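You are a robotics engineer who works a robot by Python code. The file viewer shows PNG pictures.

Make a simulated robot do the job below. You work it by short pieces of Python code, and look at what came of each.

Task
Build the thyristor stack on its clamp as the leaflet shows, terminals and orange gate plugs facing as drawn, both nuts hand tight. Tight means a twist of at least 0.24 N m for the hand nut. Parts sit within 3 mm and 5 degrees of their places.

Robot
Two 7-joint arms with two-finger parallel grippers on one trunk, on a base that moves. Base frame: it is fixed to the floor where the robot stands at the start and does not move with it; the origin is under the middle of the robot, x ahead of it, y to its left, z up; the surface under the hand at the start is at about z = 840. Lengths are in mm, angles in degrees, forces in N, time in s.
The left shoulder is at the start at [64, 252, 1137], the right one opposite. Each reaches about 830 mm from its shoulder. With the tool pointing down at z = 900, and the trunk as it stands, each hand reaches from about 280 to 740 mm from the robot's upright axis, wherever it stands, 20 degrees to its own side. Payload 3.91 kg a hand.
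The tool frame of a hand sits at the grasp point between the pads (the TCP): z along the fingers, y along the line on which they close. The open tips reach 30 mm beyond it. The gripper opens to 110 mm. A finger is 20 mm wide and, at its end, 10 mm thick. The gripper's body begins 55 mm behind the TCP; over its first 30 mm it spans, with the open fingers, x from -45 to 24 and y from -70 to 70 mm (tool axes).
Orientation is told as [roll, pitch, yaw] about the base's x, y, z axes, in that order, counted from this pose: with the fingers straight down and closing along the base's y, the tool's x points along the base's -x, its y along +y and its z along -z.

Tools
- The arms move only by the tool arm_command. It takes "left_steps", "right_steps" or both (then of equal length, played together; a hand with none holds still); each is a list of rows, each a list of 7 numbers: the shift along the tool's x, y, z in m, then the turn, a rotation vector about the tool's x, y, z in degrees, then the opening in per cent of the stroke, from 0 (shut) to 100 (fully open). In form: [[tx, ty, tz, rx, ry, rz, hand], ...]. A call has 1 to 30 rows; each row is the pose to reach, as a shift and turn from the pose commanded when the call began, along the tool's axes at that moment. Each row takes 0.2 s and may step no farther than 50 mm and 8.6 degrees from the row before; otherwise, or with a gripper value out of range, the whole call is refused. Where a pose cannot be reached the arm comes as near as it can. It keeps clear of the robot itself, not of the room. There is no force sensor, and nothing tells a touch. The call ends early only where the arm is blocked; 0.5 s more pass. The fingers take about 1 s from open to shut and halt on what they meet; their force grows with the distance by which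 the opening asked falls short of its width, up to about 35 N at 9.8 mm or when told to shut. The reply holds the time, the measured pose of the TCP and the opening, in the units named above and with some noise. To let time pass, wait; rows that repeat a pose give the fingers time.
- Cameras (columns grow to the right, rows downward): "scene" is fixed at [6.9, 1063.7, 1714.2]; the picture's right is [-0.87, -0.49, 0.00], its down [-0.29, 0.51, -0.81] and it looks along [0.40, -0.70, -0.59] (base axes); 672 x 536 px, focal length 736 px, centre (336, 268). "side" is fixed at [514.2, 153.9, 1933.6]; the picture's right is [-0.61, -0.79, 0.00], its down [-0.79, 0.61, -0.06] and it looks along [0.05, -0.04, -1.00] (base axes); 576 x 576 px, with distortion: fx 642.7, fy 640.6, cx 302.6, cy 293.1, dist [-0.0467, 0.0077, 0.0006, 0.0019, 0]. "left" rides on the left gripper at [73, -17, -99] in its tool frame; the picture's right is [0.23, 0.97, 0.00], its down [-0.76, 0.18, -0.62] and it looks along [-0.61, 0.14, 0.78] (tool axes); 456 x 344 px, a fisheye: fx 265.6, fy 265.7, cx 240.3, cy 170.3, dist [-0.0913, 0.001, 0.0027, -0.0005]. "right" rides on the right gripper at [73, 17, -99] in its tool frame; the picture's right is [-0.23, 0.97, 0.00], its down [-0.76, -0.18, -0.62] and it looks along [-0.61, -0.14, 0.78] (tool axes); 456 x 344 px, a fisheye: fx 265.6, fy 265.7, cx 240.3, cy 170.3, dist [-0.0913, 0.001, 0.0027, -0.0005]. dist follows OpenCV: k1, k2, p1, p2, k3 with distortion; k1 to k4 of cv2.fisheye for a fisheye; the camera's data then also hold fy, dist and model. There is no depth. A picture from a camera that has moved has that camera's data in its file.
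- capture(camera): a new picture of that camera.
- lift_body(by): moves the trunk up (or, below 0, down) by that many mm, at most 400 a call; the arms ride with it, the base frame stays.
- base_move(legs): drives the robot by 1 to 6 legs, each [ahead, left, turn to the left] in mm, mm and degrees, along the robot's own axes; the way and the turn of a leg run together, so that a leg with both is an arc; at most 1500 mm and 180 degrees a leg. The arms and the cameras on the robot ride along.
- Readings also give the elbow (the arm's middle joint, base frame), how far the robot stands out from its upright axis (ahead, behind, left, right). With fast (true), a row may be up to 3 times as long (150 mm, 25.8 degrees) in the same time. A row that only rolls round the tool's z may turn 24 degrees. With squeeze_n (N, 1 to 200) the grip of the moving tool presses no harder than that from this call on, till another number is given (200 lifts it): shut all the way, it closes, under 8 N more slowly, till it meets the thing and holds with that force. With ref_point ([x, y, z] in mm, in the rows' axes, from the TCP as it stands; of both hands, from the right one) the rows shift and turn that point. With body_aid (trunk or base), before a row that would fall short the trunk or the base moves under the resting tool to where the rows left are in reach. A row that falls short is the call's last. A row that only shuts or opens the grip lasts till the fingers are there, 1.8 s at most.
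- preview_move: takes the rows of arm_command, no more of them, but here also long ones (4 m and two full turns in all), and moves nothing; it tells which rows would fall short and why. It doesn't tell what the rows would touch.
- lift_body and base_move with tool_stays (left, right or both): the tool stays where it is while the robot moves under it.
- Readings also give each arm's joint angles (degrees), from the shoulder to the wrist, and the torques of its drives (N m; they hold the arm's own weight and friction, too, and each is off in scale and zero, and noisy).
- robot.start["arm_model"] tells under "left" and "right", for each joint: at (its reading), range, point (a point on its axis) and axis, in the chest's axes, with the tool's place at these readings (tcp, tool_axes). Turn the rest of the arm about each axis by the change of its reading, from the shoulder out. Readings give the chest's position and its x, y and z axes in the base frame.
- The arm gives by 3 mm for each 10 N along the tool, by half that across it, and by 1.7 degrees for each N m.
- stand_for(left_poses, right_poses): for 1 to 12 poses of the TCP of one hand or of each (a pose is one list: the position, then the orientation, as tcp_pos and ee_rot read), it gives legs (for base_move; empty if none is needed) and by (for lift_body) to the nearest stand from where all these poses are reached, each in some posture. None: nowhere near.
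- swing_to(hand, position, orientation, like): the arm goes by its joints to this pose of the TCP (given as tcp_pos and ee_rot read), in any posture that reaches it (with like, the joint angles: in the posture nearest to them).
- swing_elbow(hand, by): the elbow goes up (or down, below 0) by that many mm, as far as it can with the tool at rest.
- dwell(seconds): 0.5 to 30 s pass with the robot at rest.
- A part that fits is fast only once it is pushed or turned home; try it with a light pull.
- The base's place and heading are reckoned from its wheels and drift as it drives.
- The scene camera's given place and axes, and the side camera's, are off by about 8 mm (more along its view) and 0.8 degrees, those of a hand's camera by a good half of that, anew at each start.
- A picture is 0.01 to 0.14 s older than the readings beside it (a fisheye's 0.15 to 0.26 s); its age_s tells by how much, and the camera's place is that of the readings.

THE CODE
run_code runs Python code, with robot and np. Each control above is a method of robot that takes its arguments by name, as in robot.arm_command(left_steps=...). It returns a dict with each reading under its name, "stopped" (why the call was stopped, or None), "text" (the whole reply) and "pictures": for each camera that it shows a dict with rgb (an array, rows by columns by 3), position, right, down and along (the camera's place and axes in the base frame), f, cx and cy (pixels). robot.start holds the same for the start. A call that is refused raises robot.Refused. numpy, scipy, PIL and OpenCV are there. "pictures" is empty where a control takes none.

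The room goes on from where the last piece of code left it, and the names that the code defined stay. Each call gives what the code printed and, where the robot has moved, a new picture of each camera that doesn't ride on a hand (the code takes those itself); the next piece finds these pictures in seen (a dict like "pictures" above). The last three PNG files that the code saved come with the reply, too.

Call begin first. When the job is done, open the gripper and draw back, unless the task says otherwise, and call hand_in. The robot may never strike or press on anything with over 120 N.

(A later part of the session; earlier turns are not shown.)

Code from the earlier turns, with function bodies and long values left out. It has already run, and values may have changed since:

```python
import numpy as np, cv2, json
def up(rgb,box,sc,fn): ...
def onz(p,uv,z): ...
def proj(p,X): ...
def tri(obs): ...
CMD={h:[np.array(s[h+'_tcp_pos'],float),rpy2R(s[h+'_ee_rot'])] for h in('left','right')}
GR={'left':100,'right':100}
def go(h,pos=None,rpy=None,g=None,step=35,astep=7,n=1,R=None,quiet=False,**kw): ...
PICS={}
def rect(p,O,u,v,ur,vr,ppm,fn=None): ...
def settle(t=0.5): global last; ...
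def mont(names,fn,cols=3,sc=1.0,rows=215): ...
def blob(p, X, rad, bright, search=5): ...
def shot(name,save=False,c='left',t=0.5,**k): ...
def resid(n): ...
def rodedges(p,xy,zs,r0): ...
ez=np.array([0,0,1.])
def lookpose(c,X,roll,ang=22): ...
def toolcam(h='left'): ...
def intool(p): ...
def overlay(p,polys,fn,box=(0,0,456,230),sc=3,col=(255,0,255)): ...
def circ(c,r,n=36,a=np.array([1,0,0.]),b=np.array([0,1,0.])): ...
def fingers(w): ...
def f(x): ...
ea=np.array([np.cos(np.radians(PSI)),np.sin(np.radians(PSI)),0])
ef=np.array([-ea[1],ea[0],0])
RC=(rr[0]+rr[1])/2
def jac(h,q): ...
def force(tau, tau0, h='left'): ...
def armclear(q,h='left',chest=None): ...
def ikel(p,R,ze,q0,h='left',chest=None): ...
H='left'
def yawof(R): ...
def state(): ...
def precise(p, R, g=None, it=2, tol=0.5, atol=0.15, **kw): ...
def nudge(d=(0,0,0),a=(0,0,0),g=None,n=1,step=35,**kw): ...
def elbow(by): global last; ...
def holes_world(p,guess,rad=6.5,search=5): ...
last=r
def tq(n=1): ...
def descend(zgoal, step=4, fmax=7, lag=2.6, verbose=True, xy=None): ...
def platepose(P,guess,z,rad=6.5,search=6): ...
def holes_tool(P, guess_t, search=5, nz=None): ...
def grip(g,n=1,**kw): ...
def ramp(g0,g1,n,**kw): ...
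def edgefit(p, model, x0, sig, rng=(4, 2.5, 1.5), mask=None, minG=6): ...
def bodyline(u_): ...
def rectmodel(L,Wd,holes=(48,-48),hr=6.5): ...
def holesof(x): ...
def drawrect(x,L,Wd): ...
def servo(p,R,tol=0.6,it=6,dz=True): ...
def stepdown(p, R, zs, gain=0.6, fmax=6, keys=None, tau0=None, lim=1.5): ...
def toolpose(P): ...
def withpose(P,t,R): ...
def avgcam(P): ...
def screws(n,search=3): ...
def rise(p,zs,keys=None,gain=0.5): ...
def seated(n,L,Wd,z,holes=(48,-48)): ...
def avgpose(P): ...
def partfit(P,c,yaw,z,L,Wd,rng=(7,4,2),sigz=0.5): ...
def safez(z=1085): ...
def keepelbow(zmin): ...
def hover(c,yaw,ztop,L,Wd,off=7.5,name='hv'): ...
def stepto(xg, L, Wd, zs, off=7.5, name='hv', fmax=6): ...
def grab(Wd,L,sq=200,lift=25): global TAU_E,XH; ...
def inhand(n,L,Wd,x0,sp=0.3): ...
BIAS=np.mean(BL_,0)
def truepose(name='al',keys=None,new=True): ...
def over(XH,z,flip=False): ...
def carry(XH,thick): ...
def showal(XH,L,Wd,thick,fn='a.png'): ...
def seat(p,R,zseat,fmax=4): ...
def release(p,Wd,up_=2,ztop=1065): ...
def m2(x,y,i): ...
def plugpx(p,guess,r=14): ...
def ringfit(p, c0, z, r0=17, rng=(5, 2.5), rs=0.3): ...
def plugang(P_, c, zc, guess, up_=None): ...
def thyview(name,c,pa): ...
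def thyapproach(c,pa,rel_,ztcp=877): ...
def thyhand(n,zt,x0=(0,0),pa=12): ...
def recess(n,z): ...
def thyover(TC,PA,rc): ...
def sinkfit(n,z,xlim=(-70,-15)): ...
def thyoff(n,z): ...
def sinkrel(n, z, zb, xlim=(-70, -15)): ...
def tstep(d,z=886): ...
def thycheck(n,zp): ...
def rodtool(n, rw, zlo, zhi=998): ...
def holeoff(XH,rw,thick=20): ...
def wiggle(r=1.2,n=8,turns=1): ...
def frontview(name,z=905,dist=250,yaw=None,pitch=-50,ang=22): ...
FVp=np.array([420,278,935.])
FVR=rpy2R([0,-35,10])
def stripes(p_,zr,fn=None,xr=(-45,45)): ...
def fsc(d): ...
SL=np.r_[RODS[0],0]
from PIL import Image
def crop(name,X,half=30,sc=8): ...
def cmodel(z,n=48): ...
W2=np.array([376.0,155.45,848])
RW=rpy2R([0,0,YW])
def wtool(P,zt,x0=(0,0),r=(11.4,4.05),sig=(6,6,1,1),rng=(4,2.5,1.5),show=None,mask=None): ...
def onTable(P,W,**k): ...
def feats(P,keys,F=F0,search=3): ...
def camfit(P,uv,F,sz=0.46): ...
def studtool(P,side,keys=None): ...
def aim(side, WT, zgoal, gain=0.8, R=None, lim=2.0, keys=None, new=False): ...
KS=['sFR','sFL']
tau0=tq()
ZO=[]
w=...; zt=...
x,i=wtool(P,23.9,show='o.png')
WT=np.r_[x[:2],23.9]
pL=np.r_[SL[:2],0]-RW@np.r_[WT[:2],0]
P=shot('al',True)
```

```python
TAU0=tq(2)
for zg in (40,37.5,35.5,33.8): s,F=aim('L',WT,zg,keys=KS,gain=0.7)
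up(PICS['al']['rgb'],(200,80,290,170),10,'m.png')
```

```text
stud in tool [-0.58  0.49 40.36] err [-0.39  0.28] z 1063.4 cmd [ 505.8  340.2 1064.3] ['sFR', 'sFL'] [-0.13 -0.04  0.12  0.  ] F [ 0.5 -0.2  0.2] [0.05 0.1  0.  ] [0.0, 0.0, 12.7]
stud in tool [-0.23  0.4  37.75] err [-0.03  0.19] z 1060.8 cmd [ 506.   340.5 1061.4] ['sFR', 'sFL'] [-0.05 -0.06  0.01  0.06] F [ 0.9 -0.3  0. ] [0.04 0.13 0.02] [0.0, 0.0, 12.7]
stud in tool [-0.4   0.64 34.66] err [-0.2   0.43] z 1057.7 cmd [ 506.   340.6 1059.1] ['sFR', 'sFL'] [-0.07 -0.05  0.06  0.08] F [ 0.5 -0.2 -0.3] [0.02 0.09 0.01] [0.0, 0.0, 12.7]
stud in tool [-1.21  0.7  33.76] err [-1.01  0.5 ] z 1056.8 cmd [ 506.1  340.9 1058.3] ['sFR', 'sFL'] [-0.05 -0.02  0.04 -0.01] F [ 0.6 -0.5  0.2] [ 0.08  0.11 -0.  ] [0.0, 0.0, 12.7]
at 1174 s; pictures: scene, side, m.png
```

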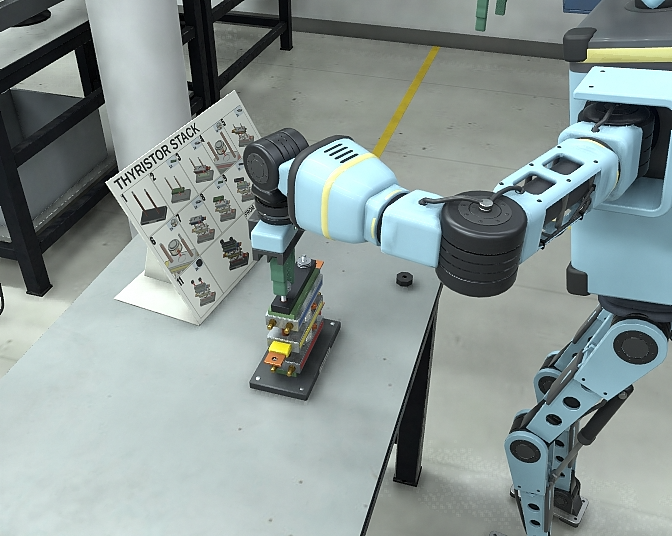

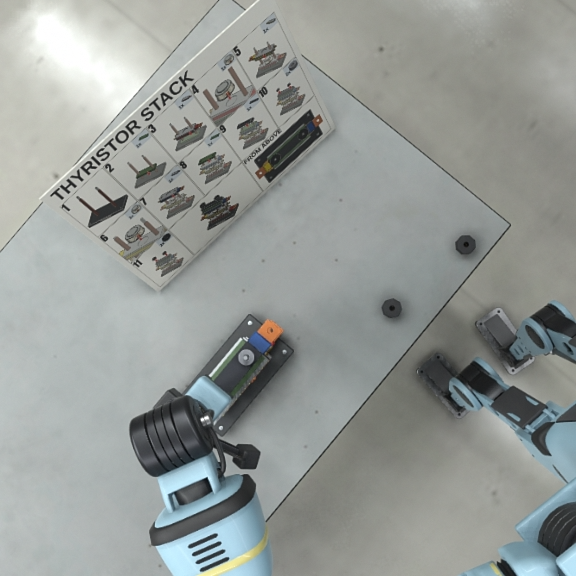

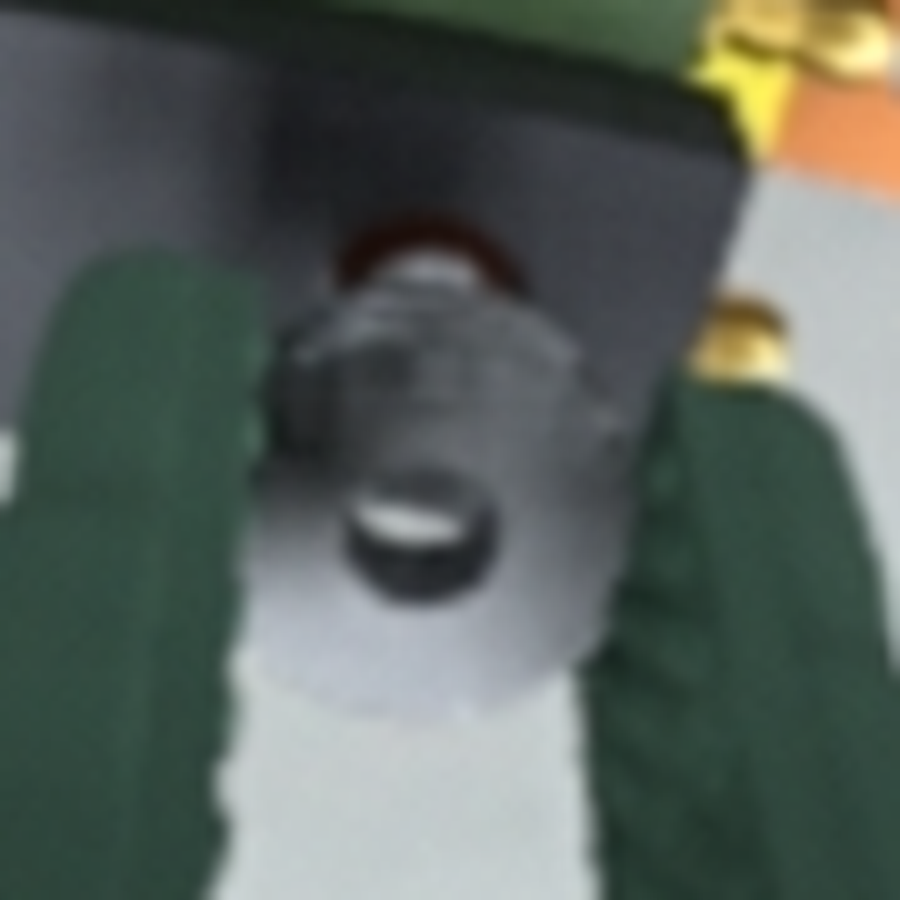

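```python
for zg in (33,32.5):
    s,F=aim('L',WT,zg,keys=KS,gain=0.7)
    if np.linalg.norm(s[:2]-WT[:2])<0.55: break
if np.linalg.norm(s[:2]-WT[:2])<0.8:
    for zg in (31,29.5,28,26,23):
        s,F=aim('L',WT,zg,keys=KS,gain=0.4)
        if F[2]>4: print('CONTACT'); break
up(PICS['al']['rgb'],(200,80,290,170),10,'m.png')
```

```text
stud in tool [-0.37  0.82 33.87] err [-0.18  0.61] z 1056.9 cmd [ 506.7  341.4 1057.5] ['sFR', 'sFL'] [-0.1   0.    0.08  0.04] F [ 1.1 -0.4  0. ] [0.08 0.17 0.  ] [0.0, 0.0, 12.7]
stud in tool [-0.25  0.46 32.76] err [-0.06  0.26] z 1055.8 cmd [ 506.7  341.9 1056.2] ['sFR', 'sFL'] [-0.03  0.04  0.06 -0.02] F [ 0.6 -0.5  0.1] [0.06 0.09 0.02] [0.0, 0.0, 12.7]
stud in tool [-0.33  0.39 30.07] err [-0.13  0.19] z 1053.1 cmd [ 506.7  342.  1054.4] ['sFR', 'sFL'] [-0.08 -0.14  0.04  0.17] F [-0.2 -0.6 -0.3] [ 0.08  0.25 -0.02] [0.0, 0.1, 12.7]
stud in tool [-0.36  0.38 30.07] err [-0.16  0.17] z 1053.1 cmd [ 506.8  342.1 1053.8] ['sFR', 'sFL'] [-0.08 -0.13  0.04  0.16] F [ 1.4 -0.1  0.4] [0.   0.27 0.  ] [0.0, 0.0, 12.7]
stud in tool [-0.21  0.46 27.96] err [-0.01  0.25] z 1051.0 cmd [ 506.8  342.1 1051.7] ['sFR', 'sFL'] [-0.05 -0.02  0.03 -0.02] F [-1.7 -0.1  0.5] [0.01 0.27 0.  ] [0.1, 0.2, 12.8]
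stud in tool [-0.37 -0.04 26.2 ] err [-0.17 -0.25] z 1049.2 cmd [ 506.8  342.2 1049.8] ['sFR', 'sFL'] [ 0.03 -0.05 -0.02  0.04] F [-0.9 -1.4  0.4] [0.05 0.33 0.01] [0.0, 0.2, 12.8]
stud in tool [-0.27 -0.05 22.99] err [-0.07 -0.25] z 1046.0 cmd [ 506.9  342.2 1046.6] ['sFR', 'sFL'] [ 0.03 -0.01  0.01  0.02] F [ 1.9 -0.3 -0.2] [0.01 0.41 0.02] [0.0, 0.0, 12.7]
at 1185 s; pictures: scene, side, m.png
```

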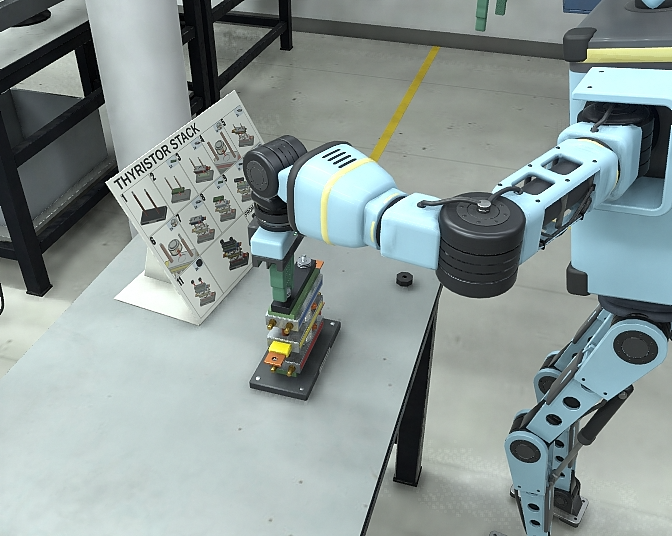

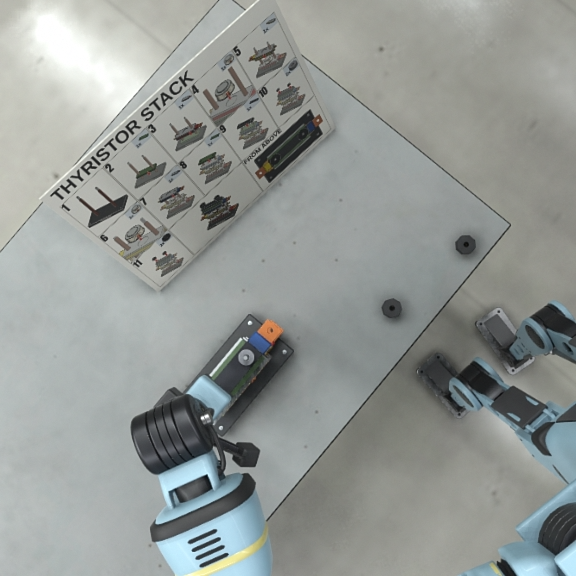

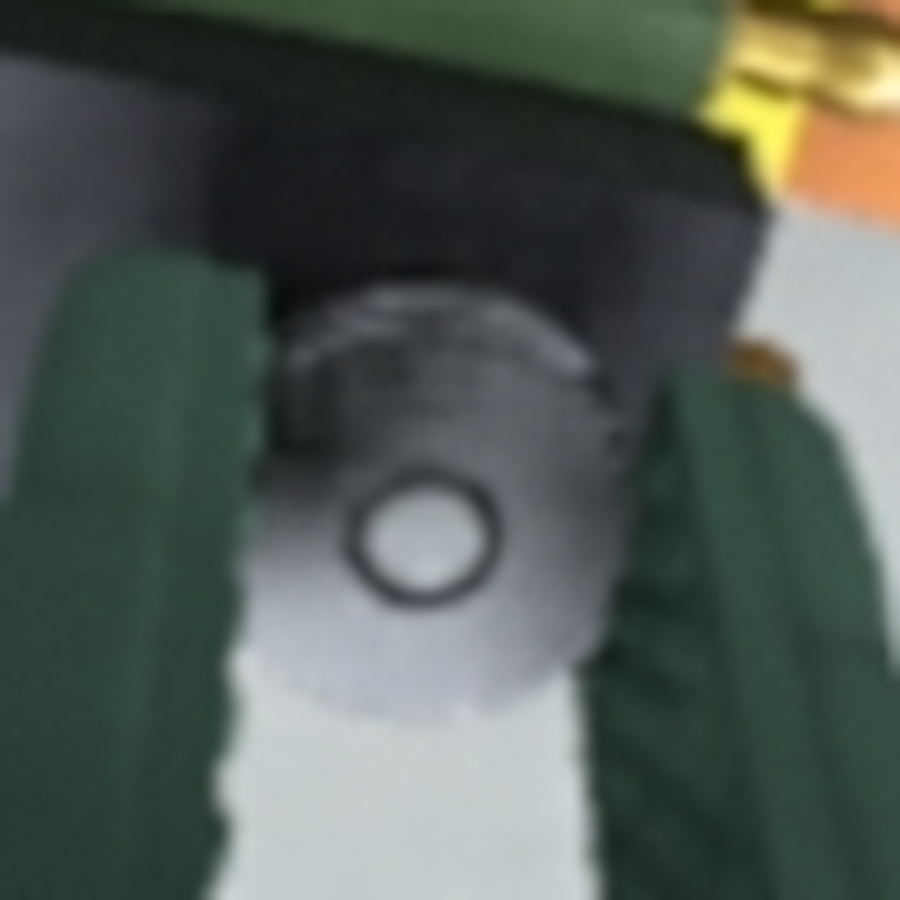

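```python
for zg in (19,15.5,13.5,12.3,11.3,10.5,10):
    s,F=aim('L',WT,zg,keys=KS,gain=0.3)
    if F[2]>2.2: print('CONTACT'); break
up(PICS['al']['rgb'],(200,80,290,170),8,'o.png')
if s[2]<12.6:
    nudge((0,0,0.8)); ramp(18,32,5); settle()
    nudge((0,0,8),step=4); nudge((0,0,18),step=9); P=shot('wL',True); print(studtool(P,'L',KS))
    nudge((0,0,25),step=15)
```

```text
stud in tool [ 0.01  0.09 18.73] err [ 0.21 -0.11] z 1041.7 cmd [ 506.9  342.1 1042.6] ['sFR', 'sFL'] [-0.06 -0.03  0.02  0.06] F [-1.5 -0.7  0.6] [ 0.07  0.39 -0.01] [0.0, 0.2, 12.9]
stud in tool [ 0.07 -0.37 15.79] err [ 0.26 -0.58] z 1038.8 cmd [ 506.9  342.  1039.4] ['sFR', 'sFL'] [-0.05 -0.03  0.04  0.02] F [-0.3 -1.3  0.6] [0.05 0.45 0.02] [-0.1, 0.2, 12.9]
stud in tool [-0.12 -0.3  13.86] err [ 0.07 -0.51] z 1036.9 cmd [ 506.8  341.9 1037.1] ['sFR', 'sFL'] [ 0.    0.02  0.04 -0.01] F [-1.3 -0.7  0.8] [0.03 0.47 0.01] [0.0, 0.2, 12.9]
stud in tool [-0.06 -0.14 12.96] err [ 0.14 -0.35] z 1036.0 cmd [ 506.8  341.7 1035.5] ['sFR', 'sFL'] [-0.05 -0.03 -0.01  0.05] F [ 1.5 -0.1  2.7] [ 0.02  0.57 -0.01] [0.0, 0.1, 12.7]
CONTACT
at 1192 s; pictures: scene, side, o.png
```

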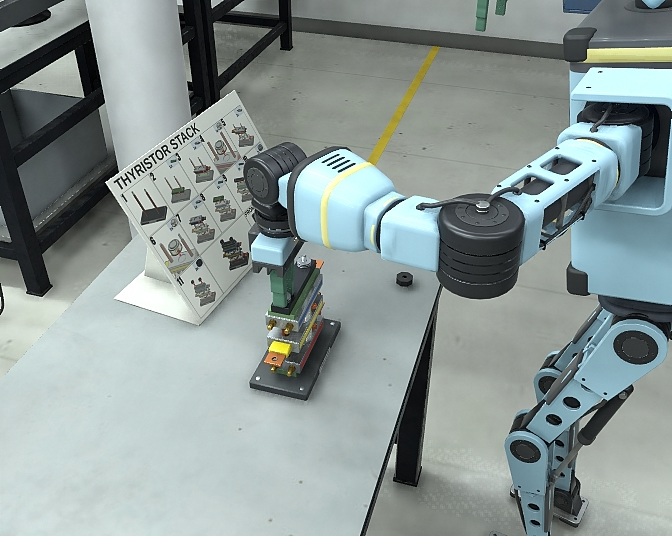

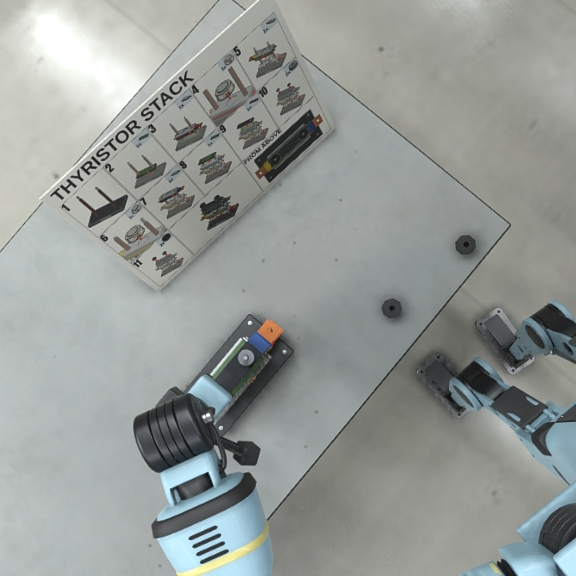

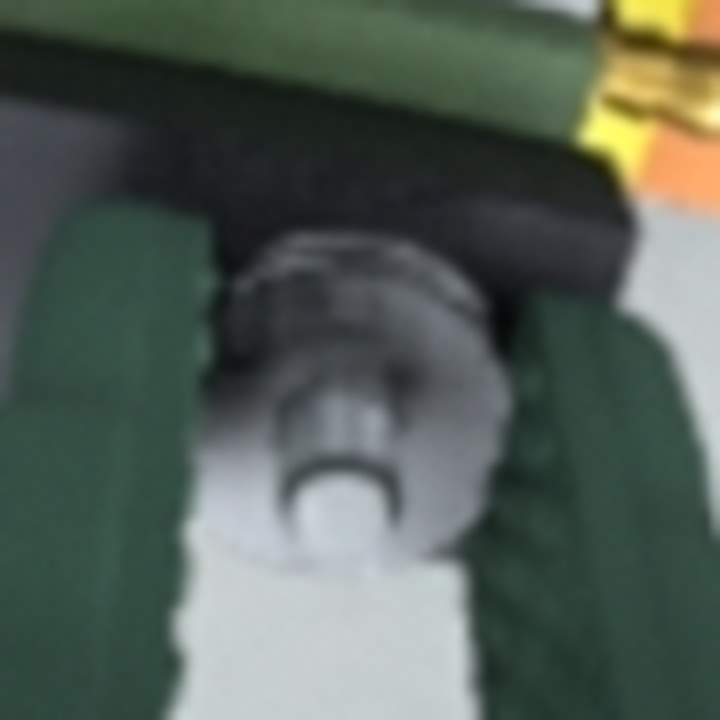

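```python
for zg in (11.9,11.6):
    s,F=aim('L',WT,zg,keys=KS,gain=0.3)
    if F[2]>5: print('CONTACT'); break
up(PICS['al']['rgb'],(200,80,290,170),8,'o.png'); print(wtool(PICS['al'],WT[2]))
```

```text
stud in tool [-0.05 -0.26 12.65] err [ 0.15 -0.47] z 1035.7 cmd [ 506.8  341.6 1034.5] ['sFR', 'sFL'] [-0.03 -0.02 -0.03  0.05] F [1.6 0.3 4.2] [-0.01  0.58  0.01] [0.0, 0.1, 12.7]
stud in tool [ 0.03 -0.48 11.99] err [ 0.23 -0.69] z 1035.0 cmd [ 506.8  341.4 1033.4] ['sFR', 'sFL'] [-0.02 -0.02  0.03  0.05] F [-1.2  0.1  6.1] [0.08 0.56 0.02] [0.1, 0.2, 12.7]
CONTACT
(array([-0.26, -0.18, 11.94,  3.87]), {'n': 42, 'of': 72, 'mad': 0.22})
at 1195 s; pictures: scene, side, o.png
```

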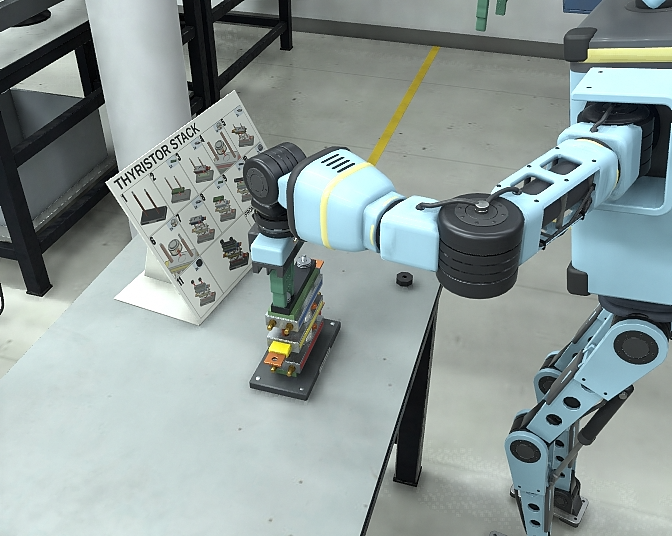

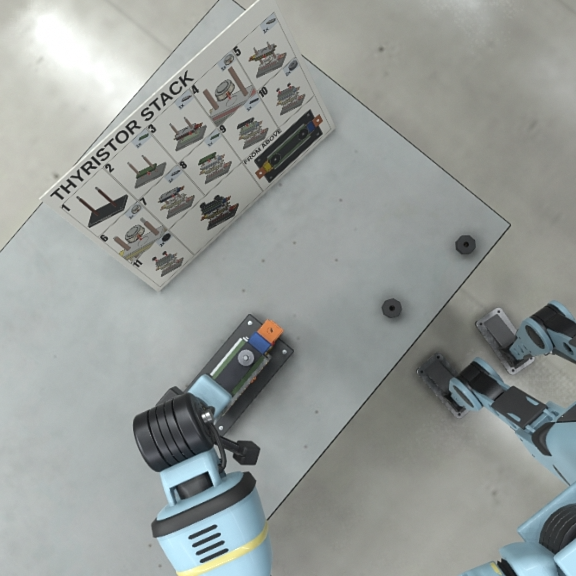

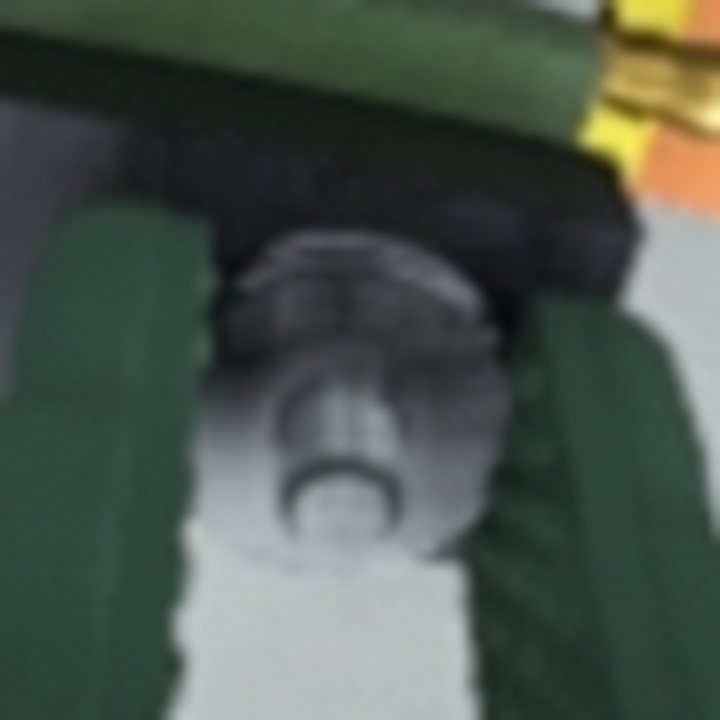

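```python
nudge((0,0,1.5),n=2); nudge((0,0,1.2),n=2); ramp(18,32,5); settle()
nudge((0,0,8),step=4); nudge((0,0,16),step=8); P=shot('wL',True); print(studtool(P,'L',KS))
nudge((0,0,25),step=15)
go(H,(425,280,1085),[0,0,10],quiet=True); go(H,(415,278,1000),[0,-15,10],quiet=True); go(H,FVp,R=FVR,quiet=True); P=shot('fvW',True); state()
up(P['rgb'],(110,40,400,230),5,'m.png')
```

```text
width 35.0 [ 507.2  338.6 1035.3] [-0.2, -0.2, 12.8]
(array([ 0.53,  0.22, 36.7 ]), array([ 507.75,  337.63, 1059.7 ]), array([[-0.98, -0.22,  0.  ],
       [-0.22,  0.98, -0.  ],
       [-0.  , -0.  , -1.  ]]), ['sFR', 'sFL'], array([-0.04,  0.05,  0.05, -0.05]))
clr 172 elbow [86.3, 385.5, 1252.1] chest z 1247.9
at 1207 s; pictures: scene, side, wL.png, fvW.png, m.png
```

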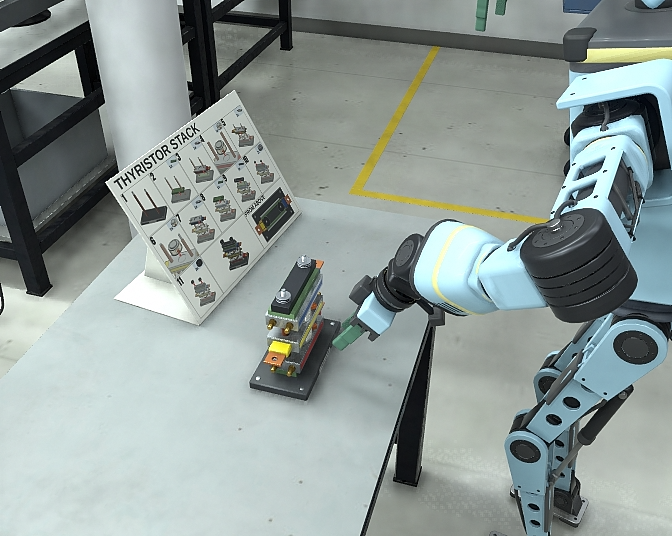

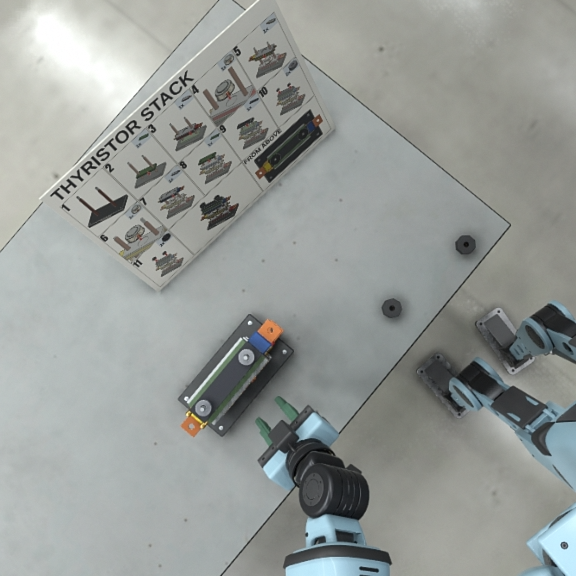

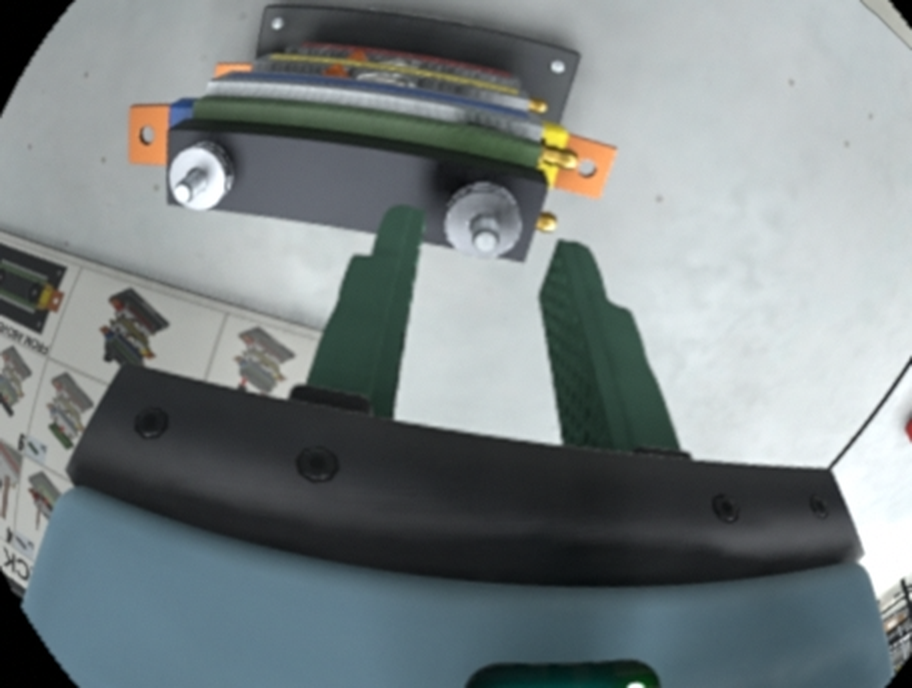

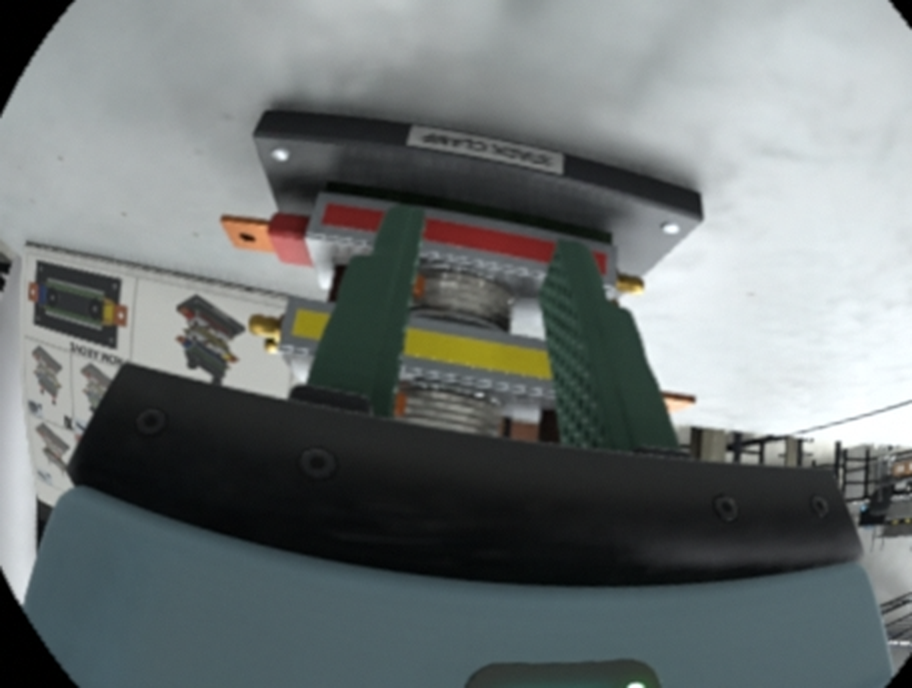

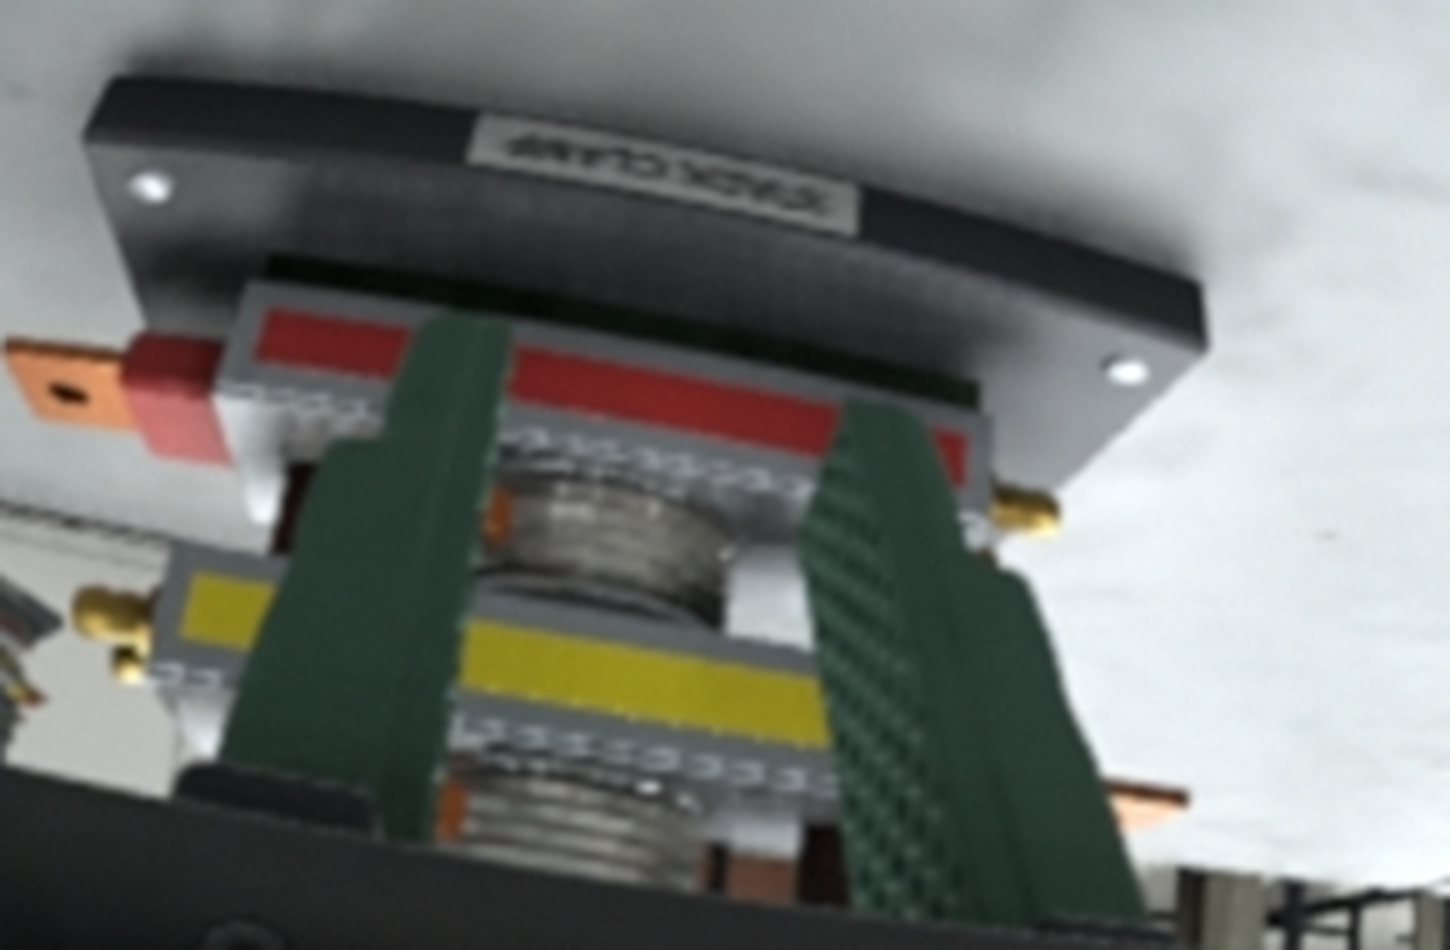

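```python
go(H,(412,270,1010),R=FVR,g=100,quiet=True); P=shot('fvW2',True); state()
Q=avgcam(P); O=np.r_[RC[:2],0]
rect(Q,O+15*ef,-ea,ez,(-90,90),(930,1040),7,'m.png')
```

```text
clr 213 elbow [48.2, 381.6, 1271.4] chest z 1250.2
(p, O, u, v, ur, vr, ppm, fn=None)
at 1209 s; pictures: scene, side, fvW2.png, m.png
```

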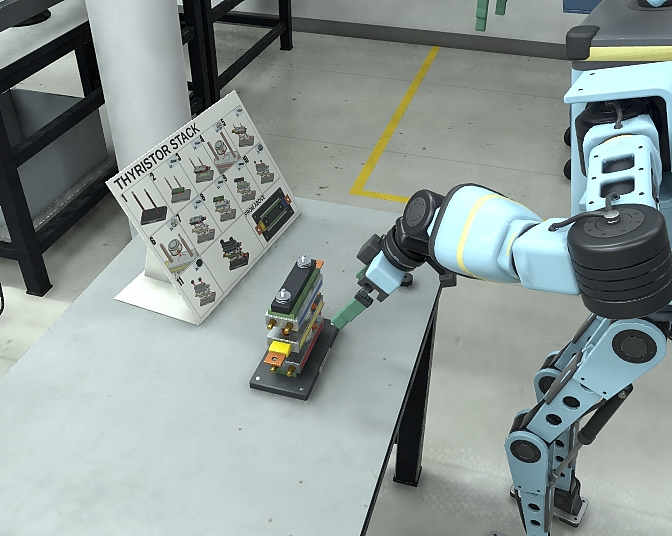

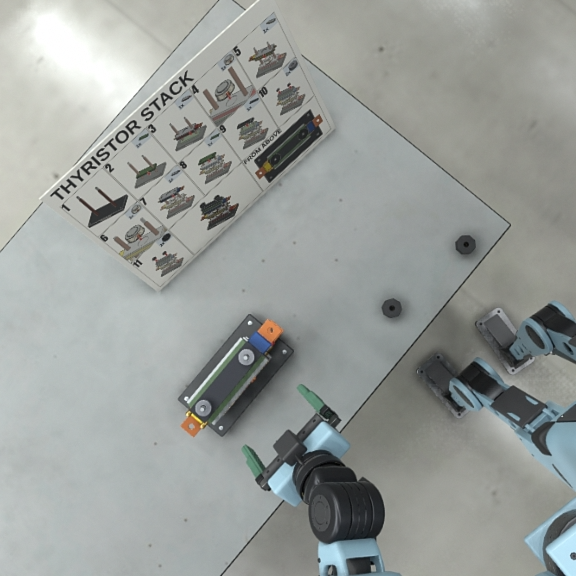

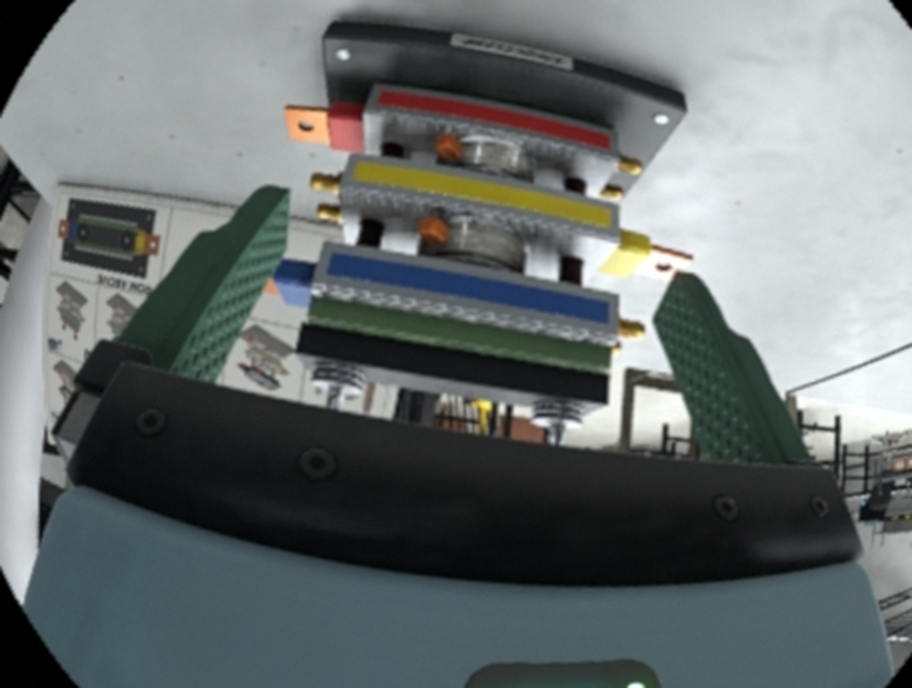

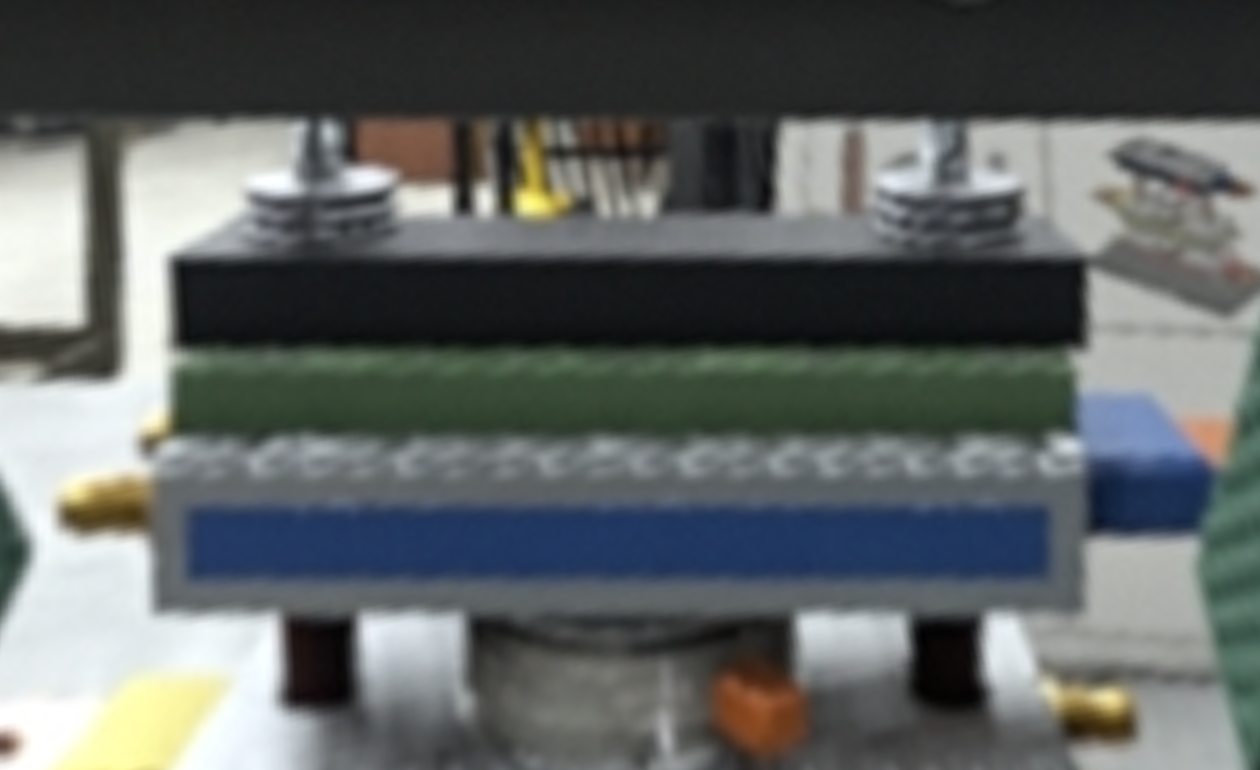

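```python
go(H,(410,240,1040),[0,-10,10],g=50,quiet=True); go(H,(420,120,1040),[0,0,10],quiet=True)
N1=np.array([447,13,855.]); N2=np.array([456.5,-154,855.])
go(H,(447,13,980),[0,0,10],quiet=True)
go(H,(447,13,915),[0,0,10],quiet=True); shot('na'); state()
go(H,(500,20,915),[0,0,10],quiet=True); shot('nb'); state()
go(H,(410,5,915),[0,0,10],quiet=True); shot('nc'); state()
go(H,(447,13,915),[0,0,95],quiet=True); shot('nd'); state()
mont(['na','nb','nc','nd'],'m.png',2,2)
ims=[crop(n,N1,40,6) for n in ('na','nb','nc','nd')]; Image.fromarray(np.vstack([np.hstack(ims[:2]),np.hstack(ims[2:])])).save('o.png')
```

```text
clr 137 elbow [335.9, 296.9, 1142.0] chest z 1247.1
clr 117 elbow [350.1, 280.7, 1145.6] chest z 1249.1
clr 157 elbow [329.5, 295.0, 1138.9] chest z 1249.1
clr 137 elbow [327.1, 290.2, 1116.1] chest z 1248.9
at 1220 s; pictures: scene, side, m.png, o.png
```

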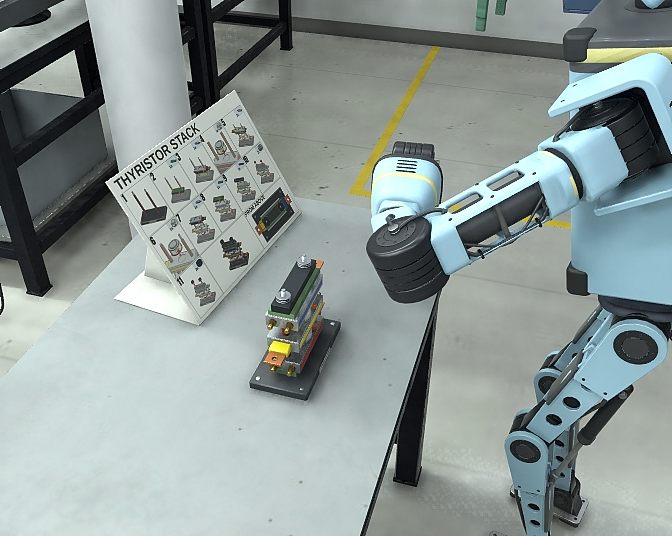

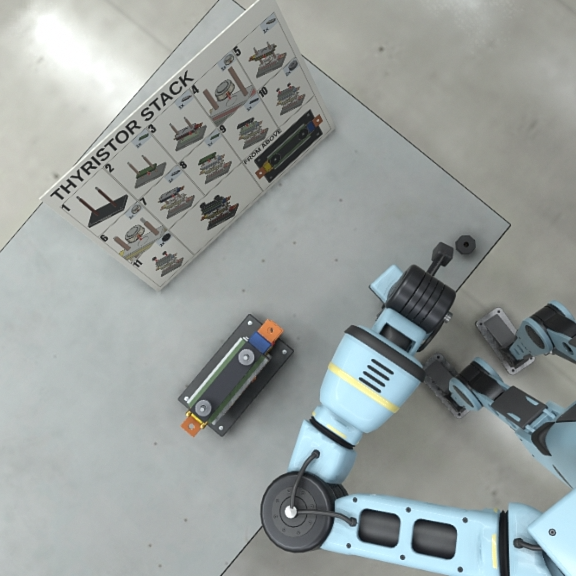

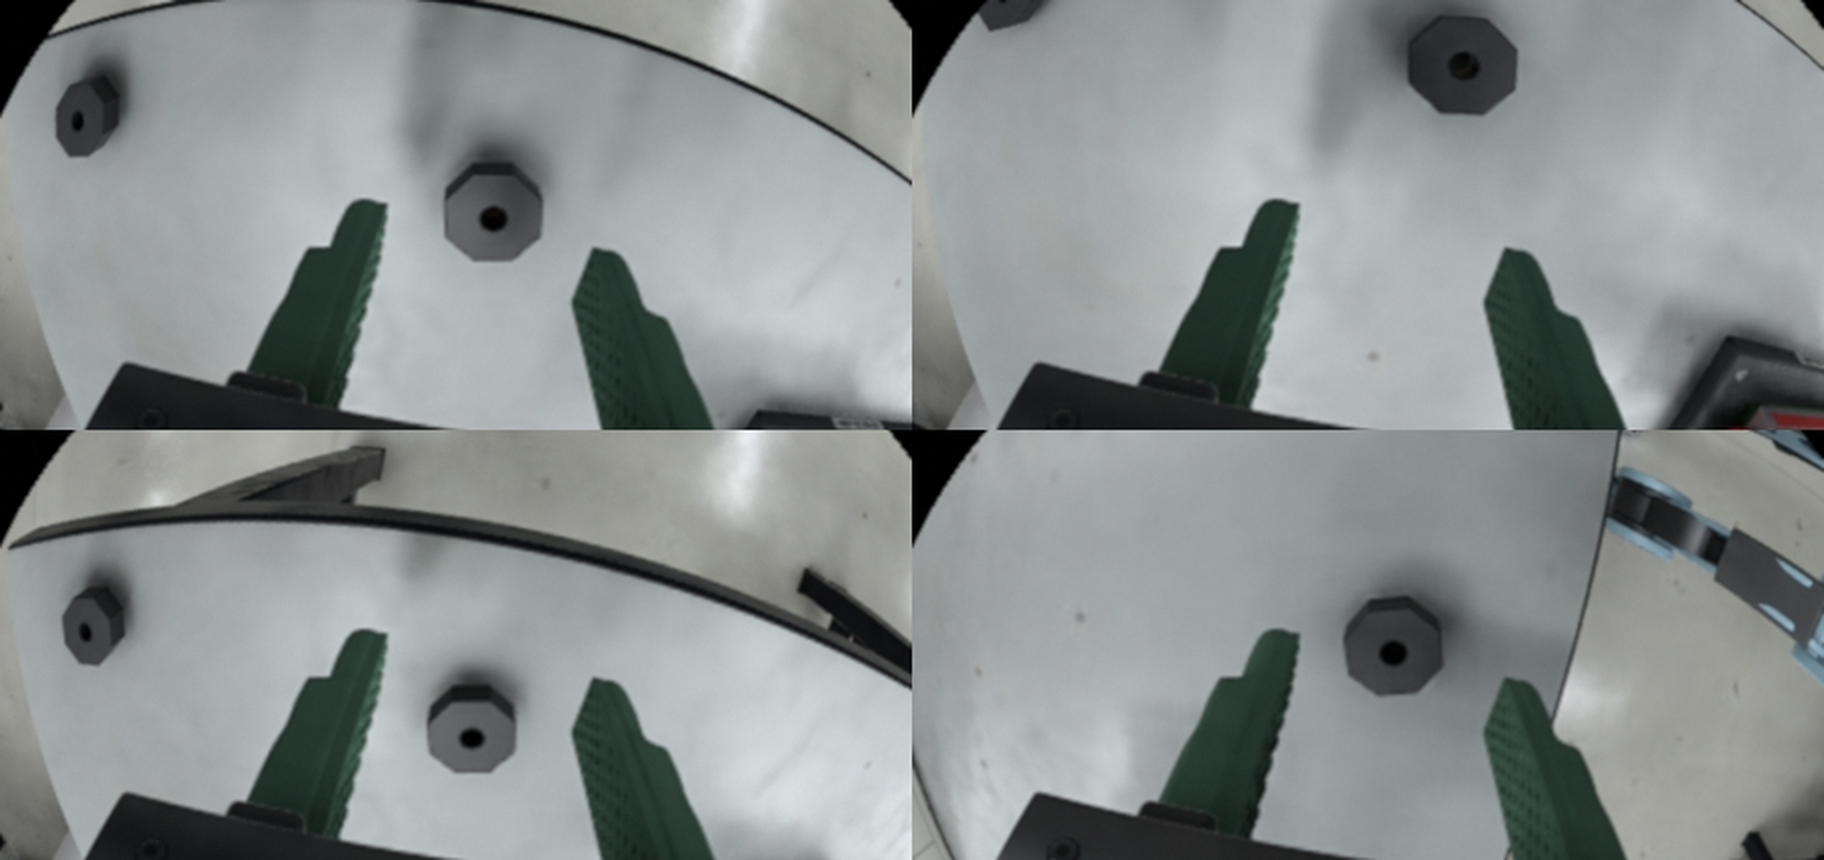

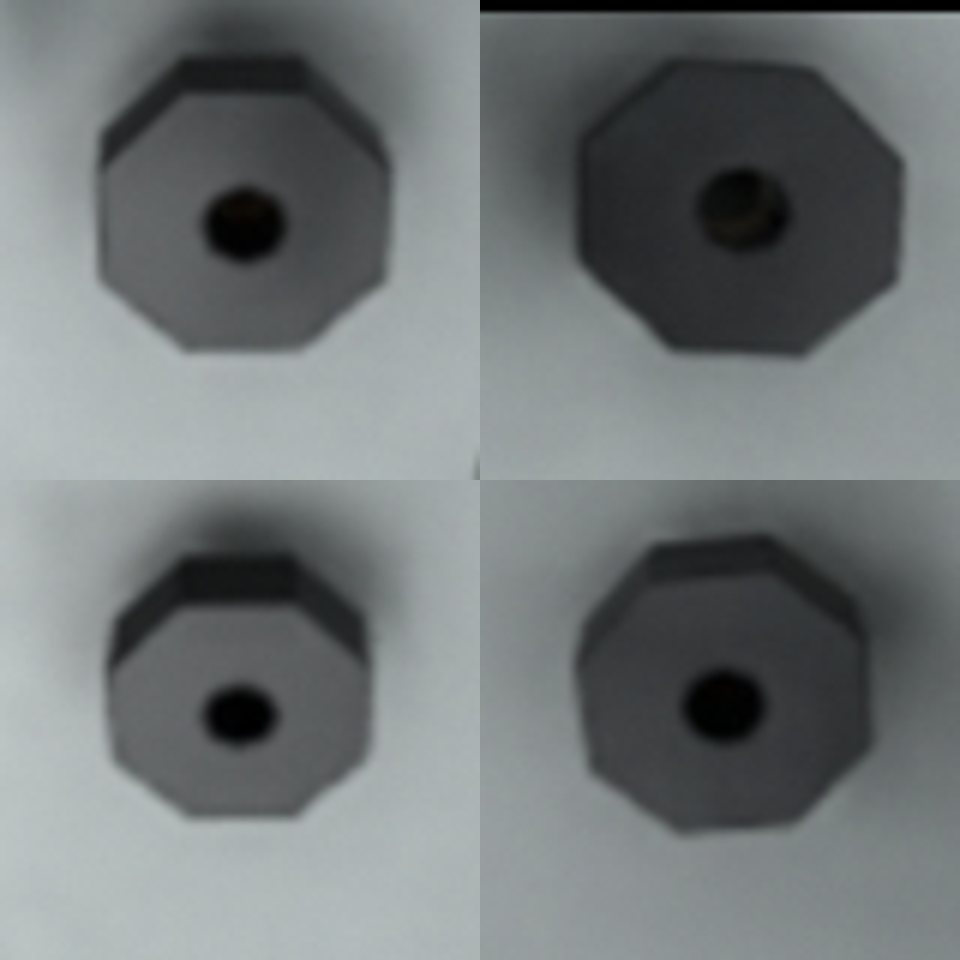

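```python
def omodel(z,hole=True):
    ks=np.repeat(np.arange(8),7); ss=np.tile(np.linspace(-0.7,0.7,7),8)*np.tan(np.pi/8); a=np.linspace(0,2*np.pi,24,endpoint=False); D=np.c_[np.cos(a),np.sin(a),0*a]
    def m(x):
        th=np.radians(x[2])+ks*np.pi/4; Nn=np.c_[np.cos(th),np.sin(th),0*th]; T=np.c_[-np.sin(th),np.cos(th),0*th]; c=np.r_[x[:2],z]
        X=c+x[3]*(Nn+ss[:,None]*T)
        return (np.r_[X,c+x[4]*D],np.r_[Nn,-D]) if hole else (X,Nn)
    return m
def octo(x,z):
    th=np.radians(x[2]+22.5)+np.arange(9)*np.pi/4; return np.r_[x[:2],z]+x[3]/np.cos(np.pi/8)*np.c_[np.cos(th),np.sin(th),0*th]
def nfit(Q,c,z,th=None,ap=14.8,hr=4.1,sig=(4,4,20,1,1),rng=(3,2,1.5)):
    best=None
    for t0 in ([0,11,22,33] if th is None else [th]):
        x,i=edgefit(Q,omodel(z),[c[0],c[1],t0,ap,hr],sig,rng=rng,minG=4)
        sc=i['n']/(i['mad']+0.15)
        if best is None or sc>best[0]: best=(sc,x,i)
    return best[1],best[2]
obs=[]
for nm in ('na','nb','nc','nd'):
    Q=avgcam(PICS[nm]); b=blob(Q,N1,4.1,False,6); c=onz(Q,b[0],855); x,i=nfit(Q,c,855); print(nm,c,x.round(2),i); obs.append((Q,proj(Q,np.r_[x[:2],855])))
print(tri(obs))
Q=avgcam(PICS['nc']); x,i=nfit(Q,onz(Q,obs[2][1],855),855); uv=obs[2][1]
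overlay(Q,[octo(x,855),octo(x,840)],'o.png',(int(uv[0])-40,int(uv[1])-40,int(uv[0])+40,int(uv[1])+40),10)
```

```text
na [447.6   13.58 855.  ] [447.91  13.48  24.13  15.71   4.37] {'n': 77, 'of': 80, 'mad': 0.19}
nb [447.05  13.97 855.  ] [446.84  13.72  23.86  15.91   4.57] {'n': 80, 'of': 80, 'mad': 0.19}
nc [447.7   14.35 855.  ] [447.81  14.32  23.96  15.68   4.32] {'n': 78, 'of': 80, 'mad': 0.11}
nd [447.04  13.5  855.  ] [446.9   13.69  23.81  15.6    4.28] {'n': 78, 'of': 80, 'mad': 0.17}
(array([447.03,  13.44, 856.28]), [array([ 0.6, -0.3]), array([-0.3,  0.4]), array([-0.7, -0.2]), array([-0. ,  0.5])])
at 1220 s; pictures: o.png
```

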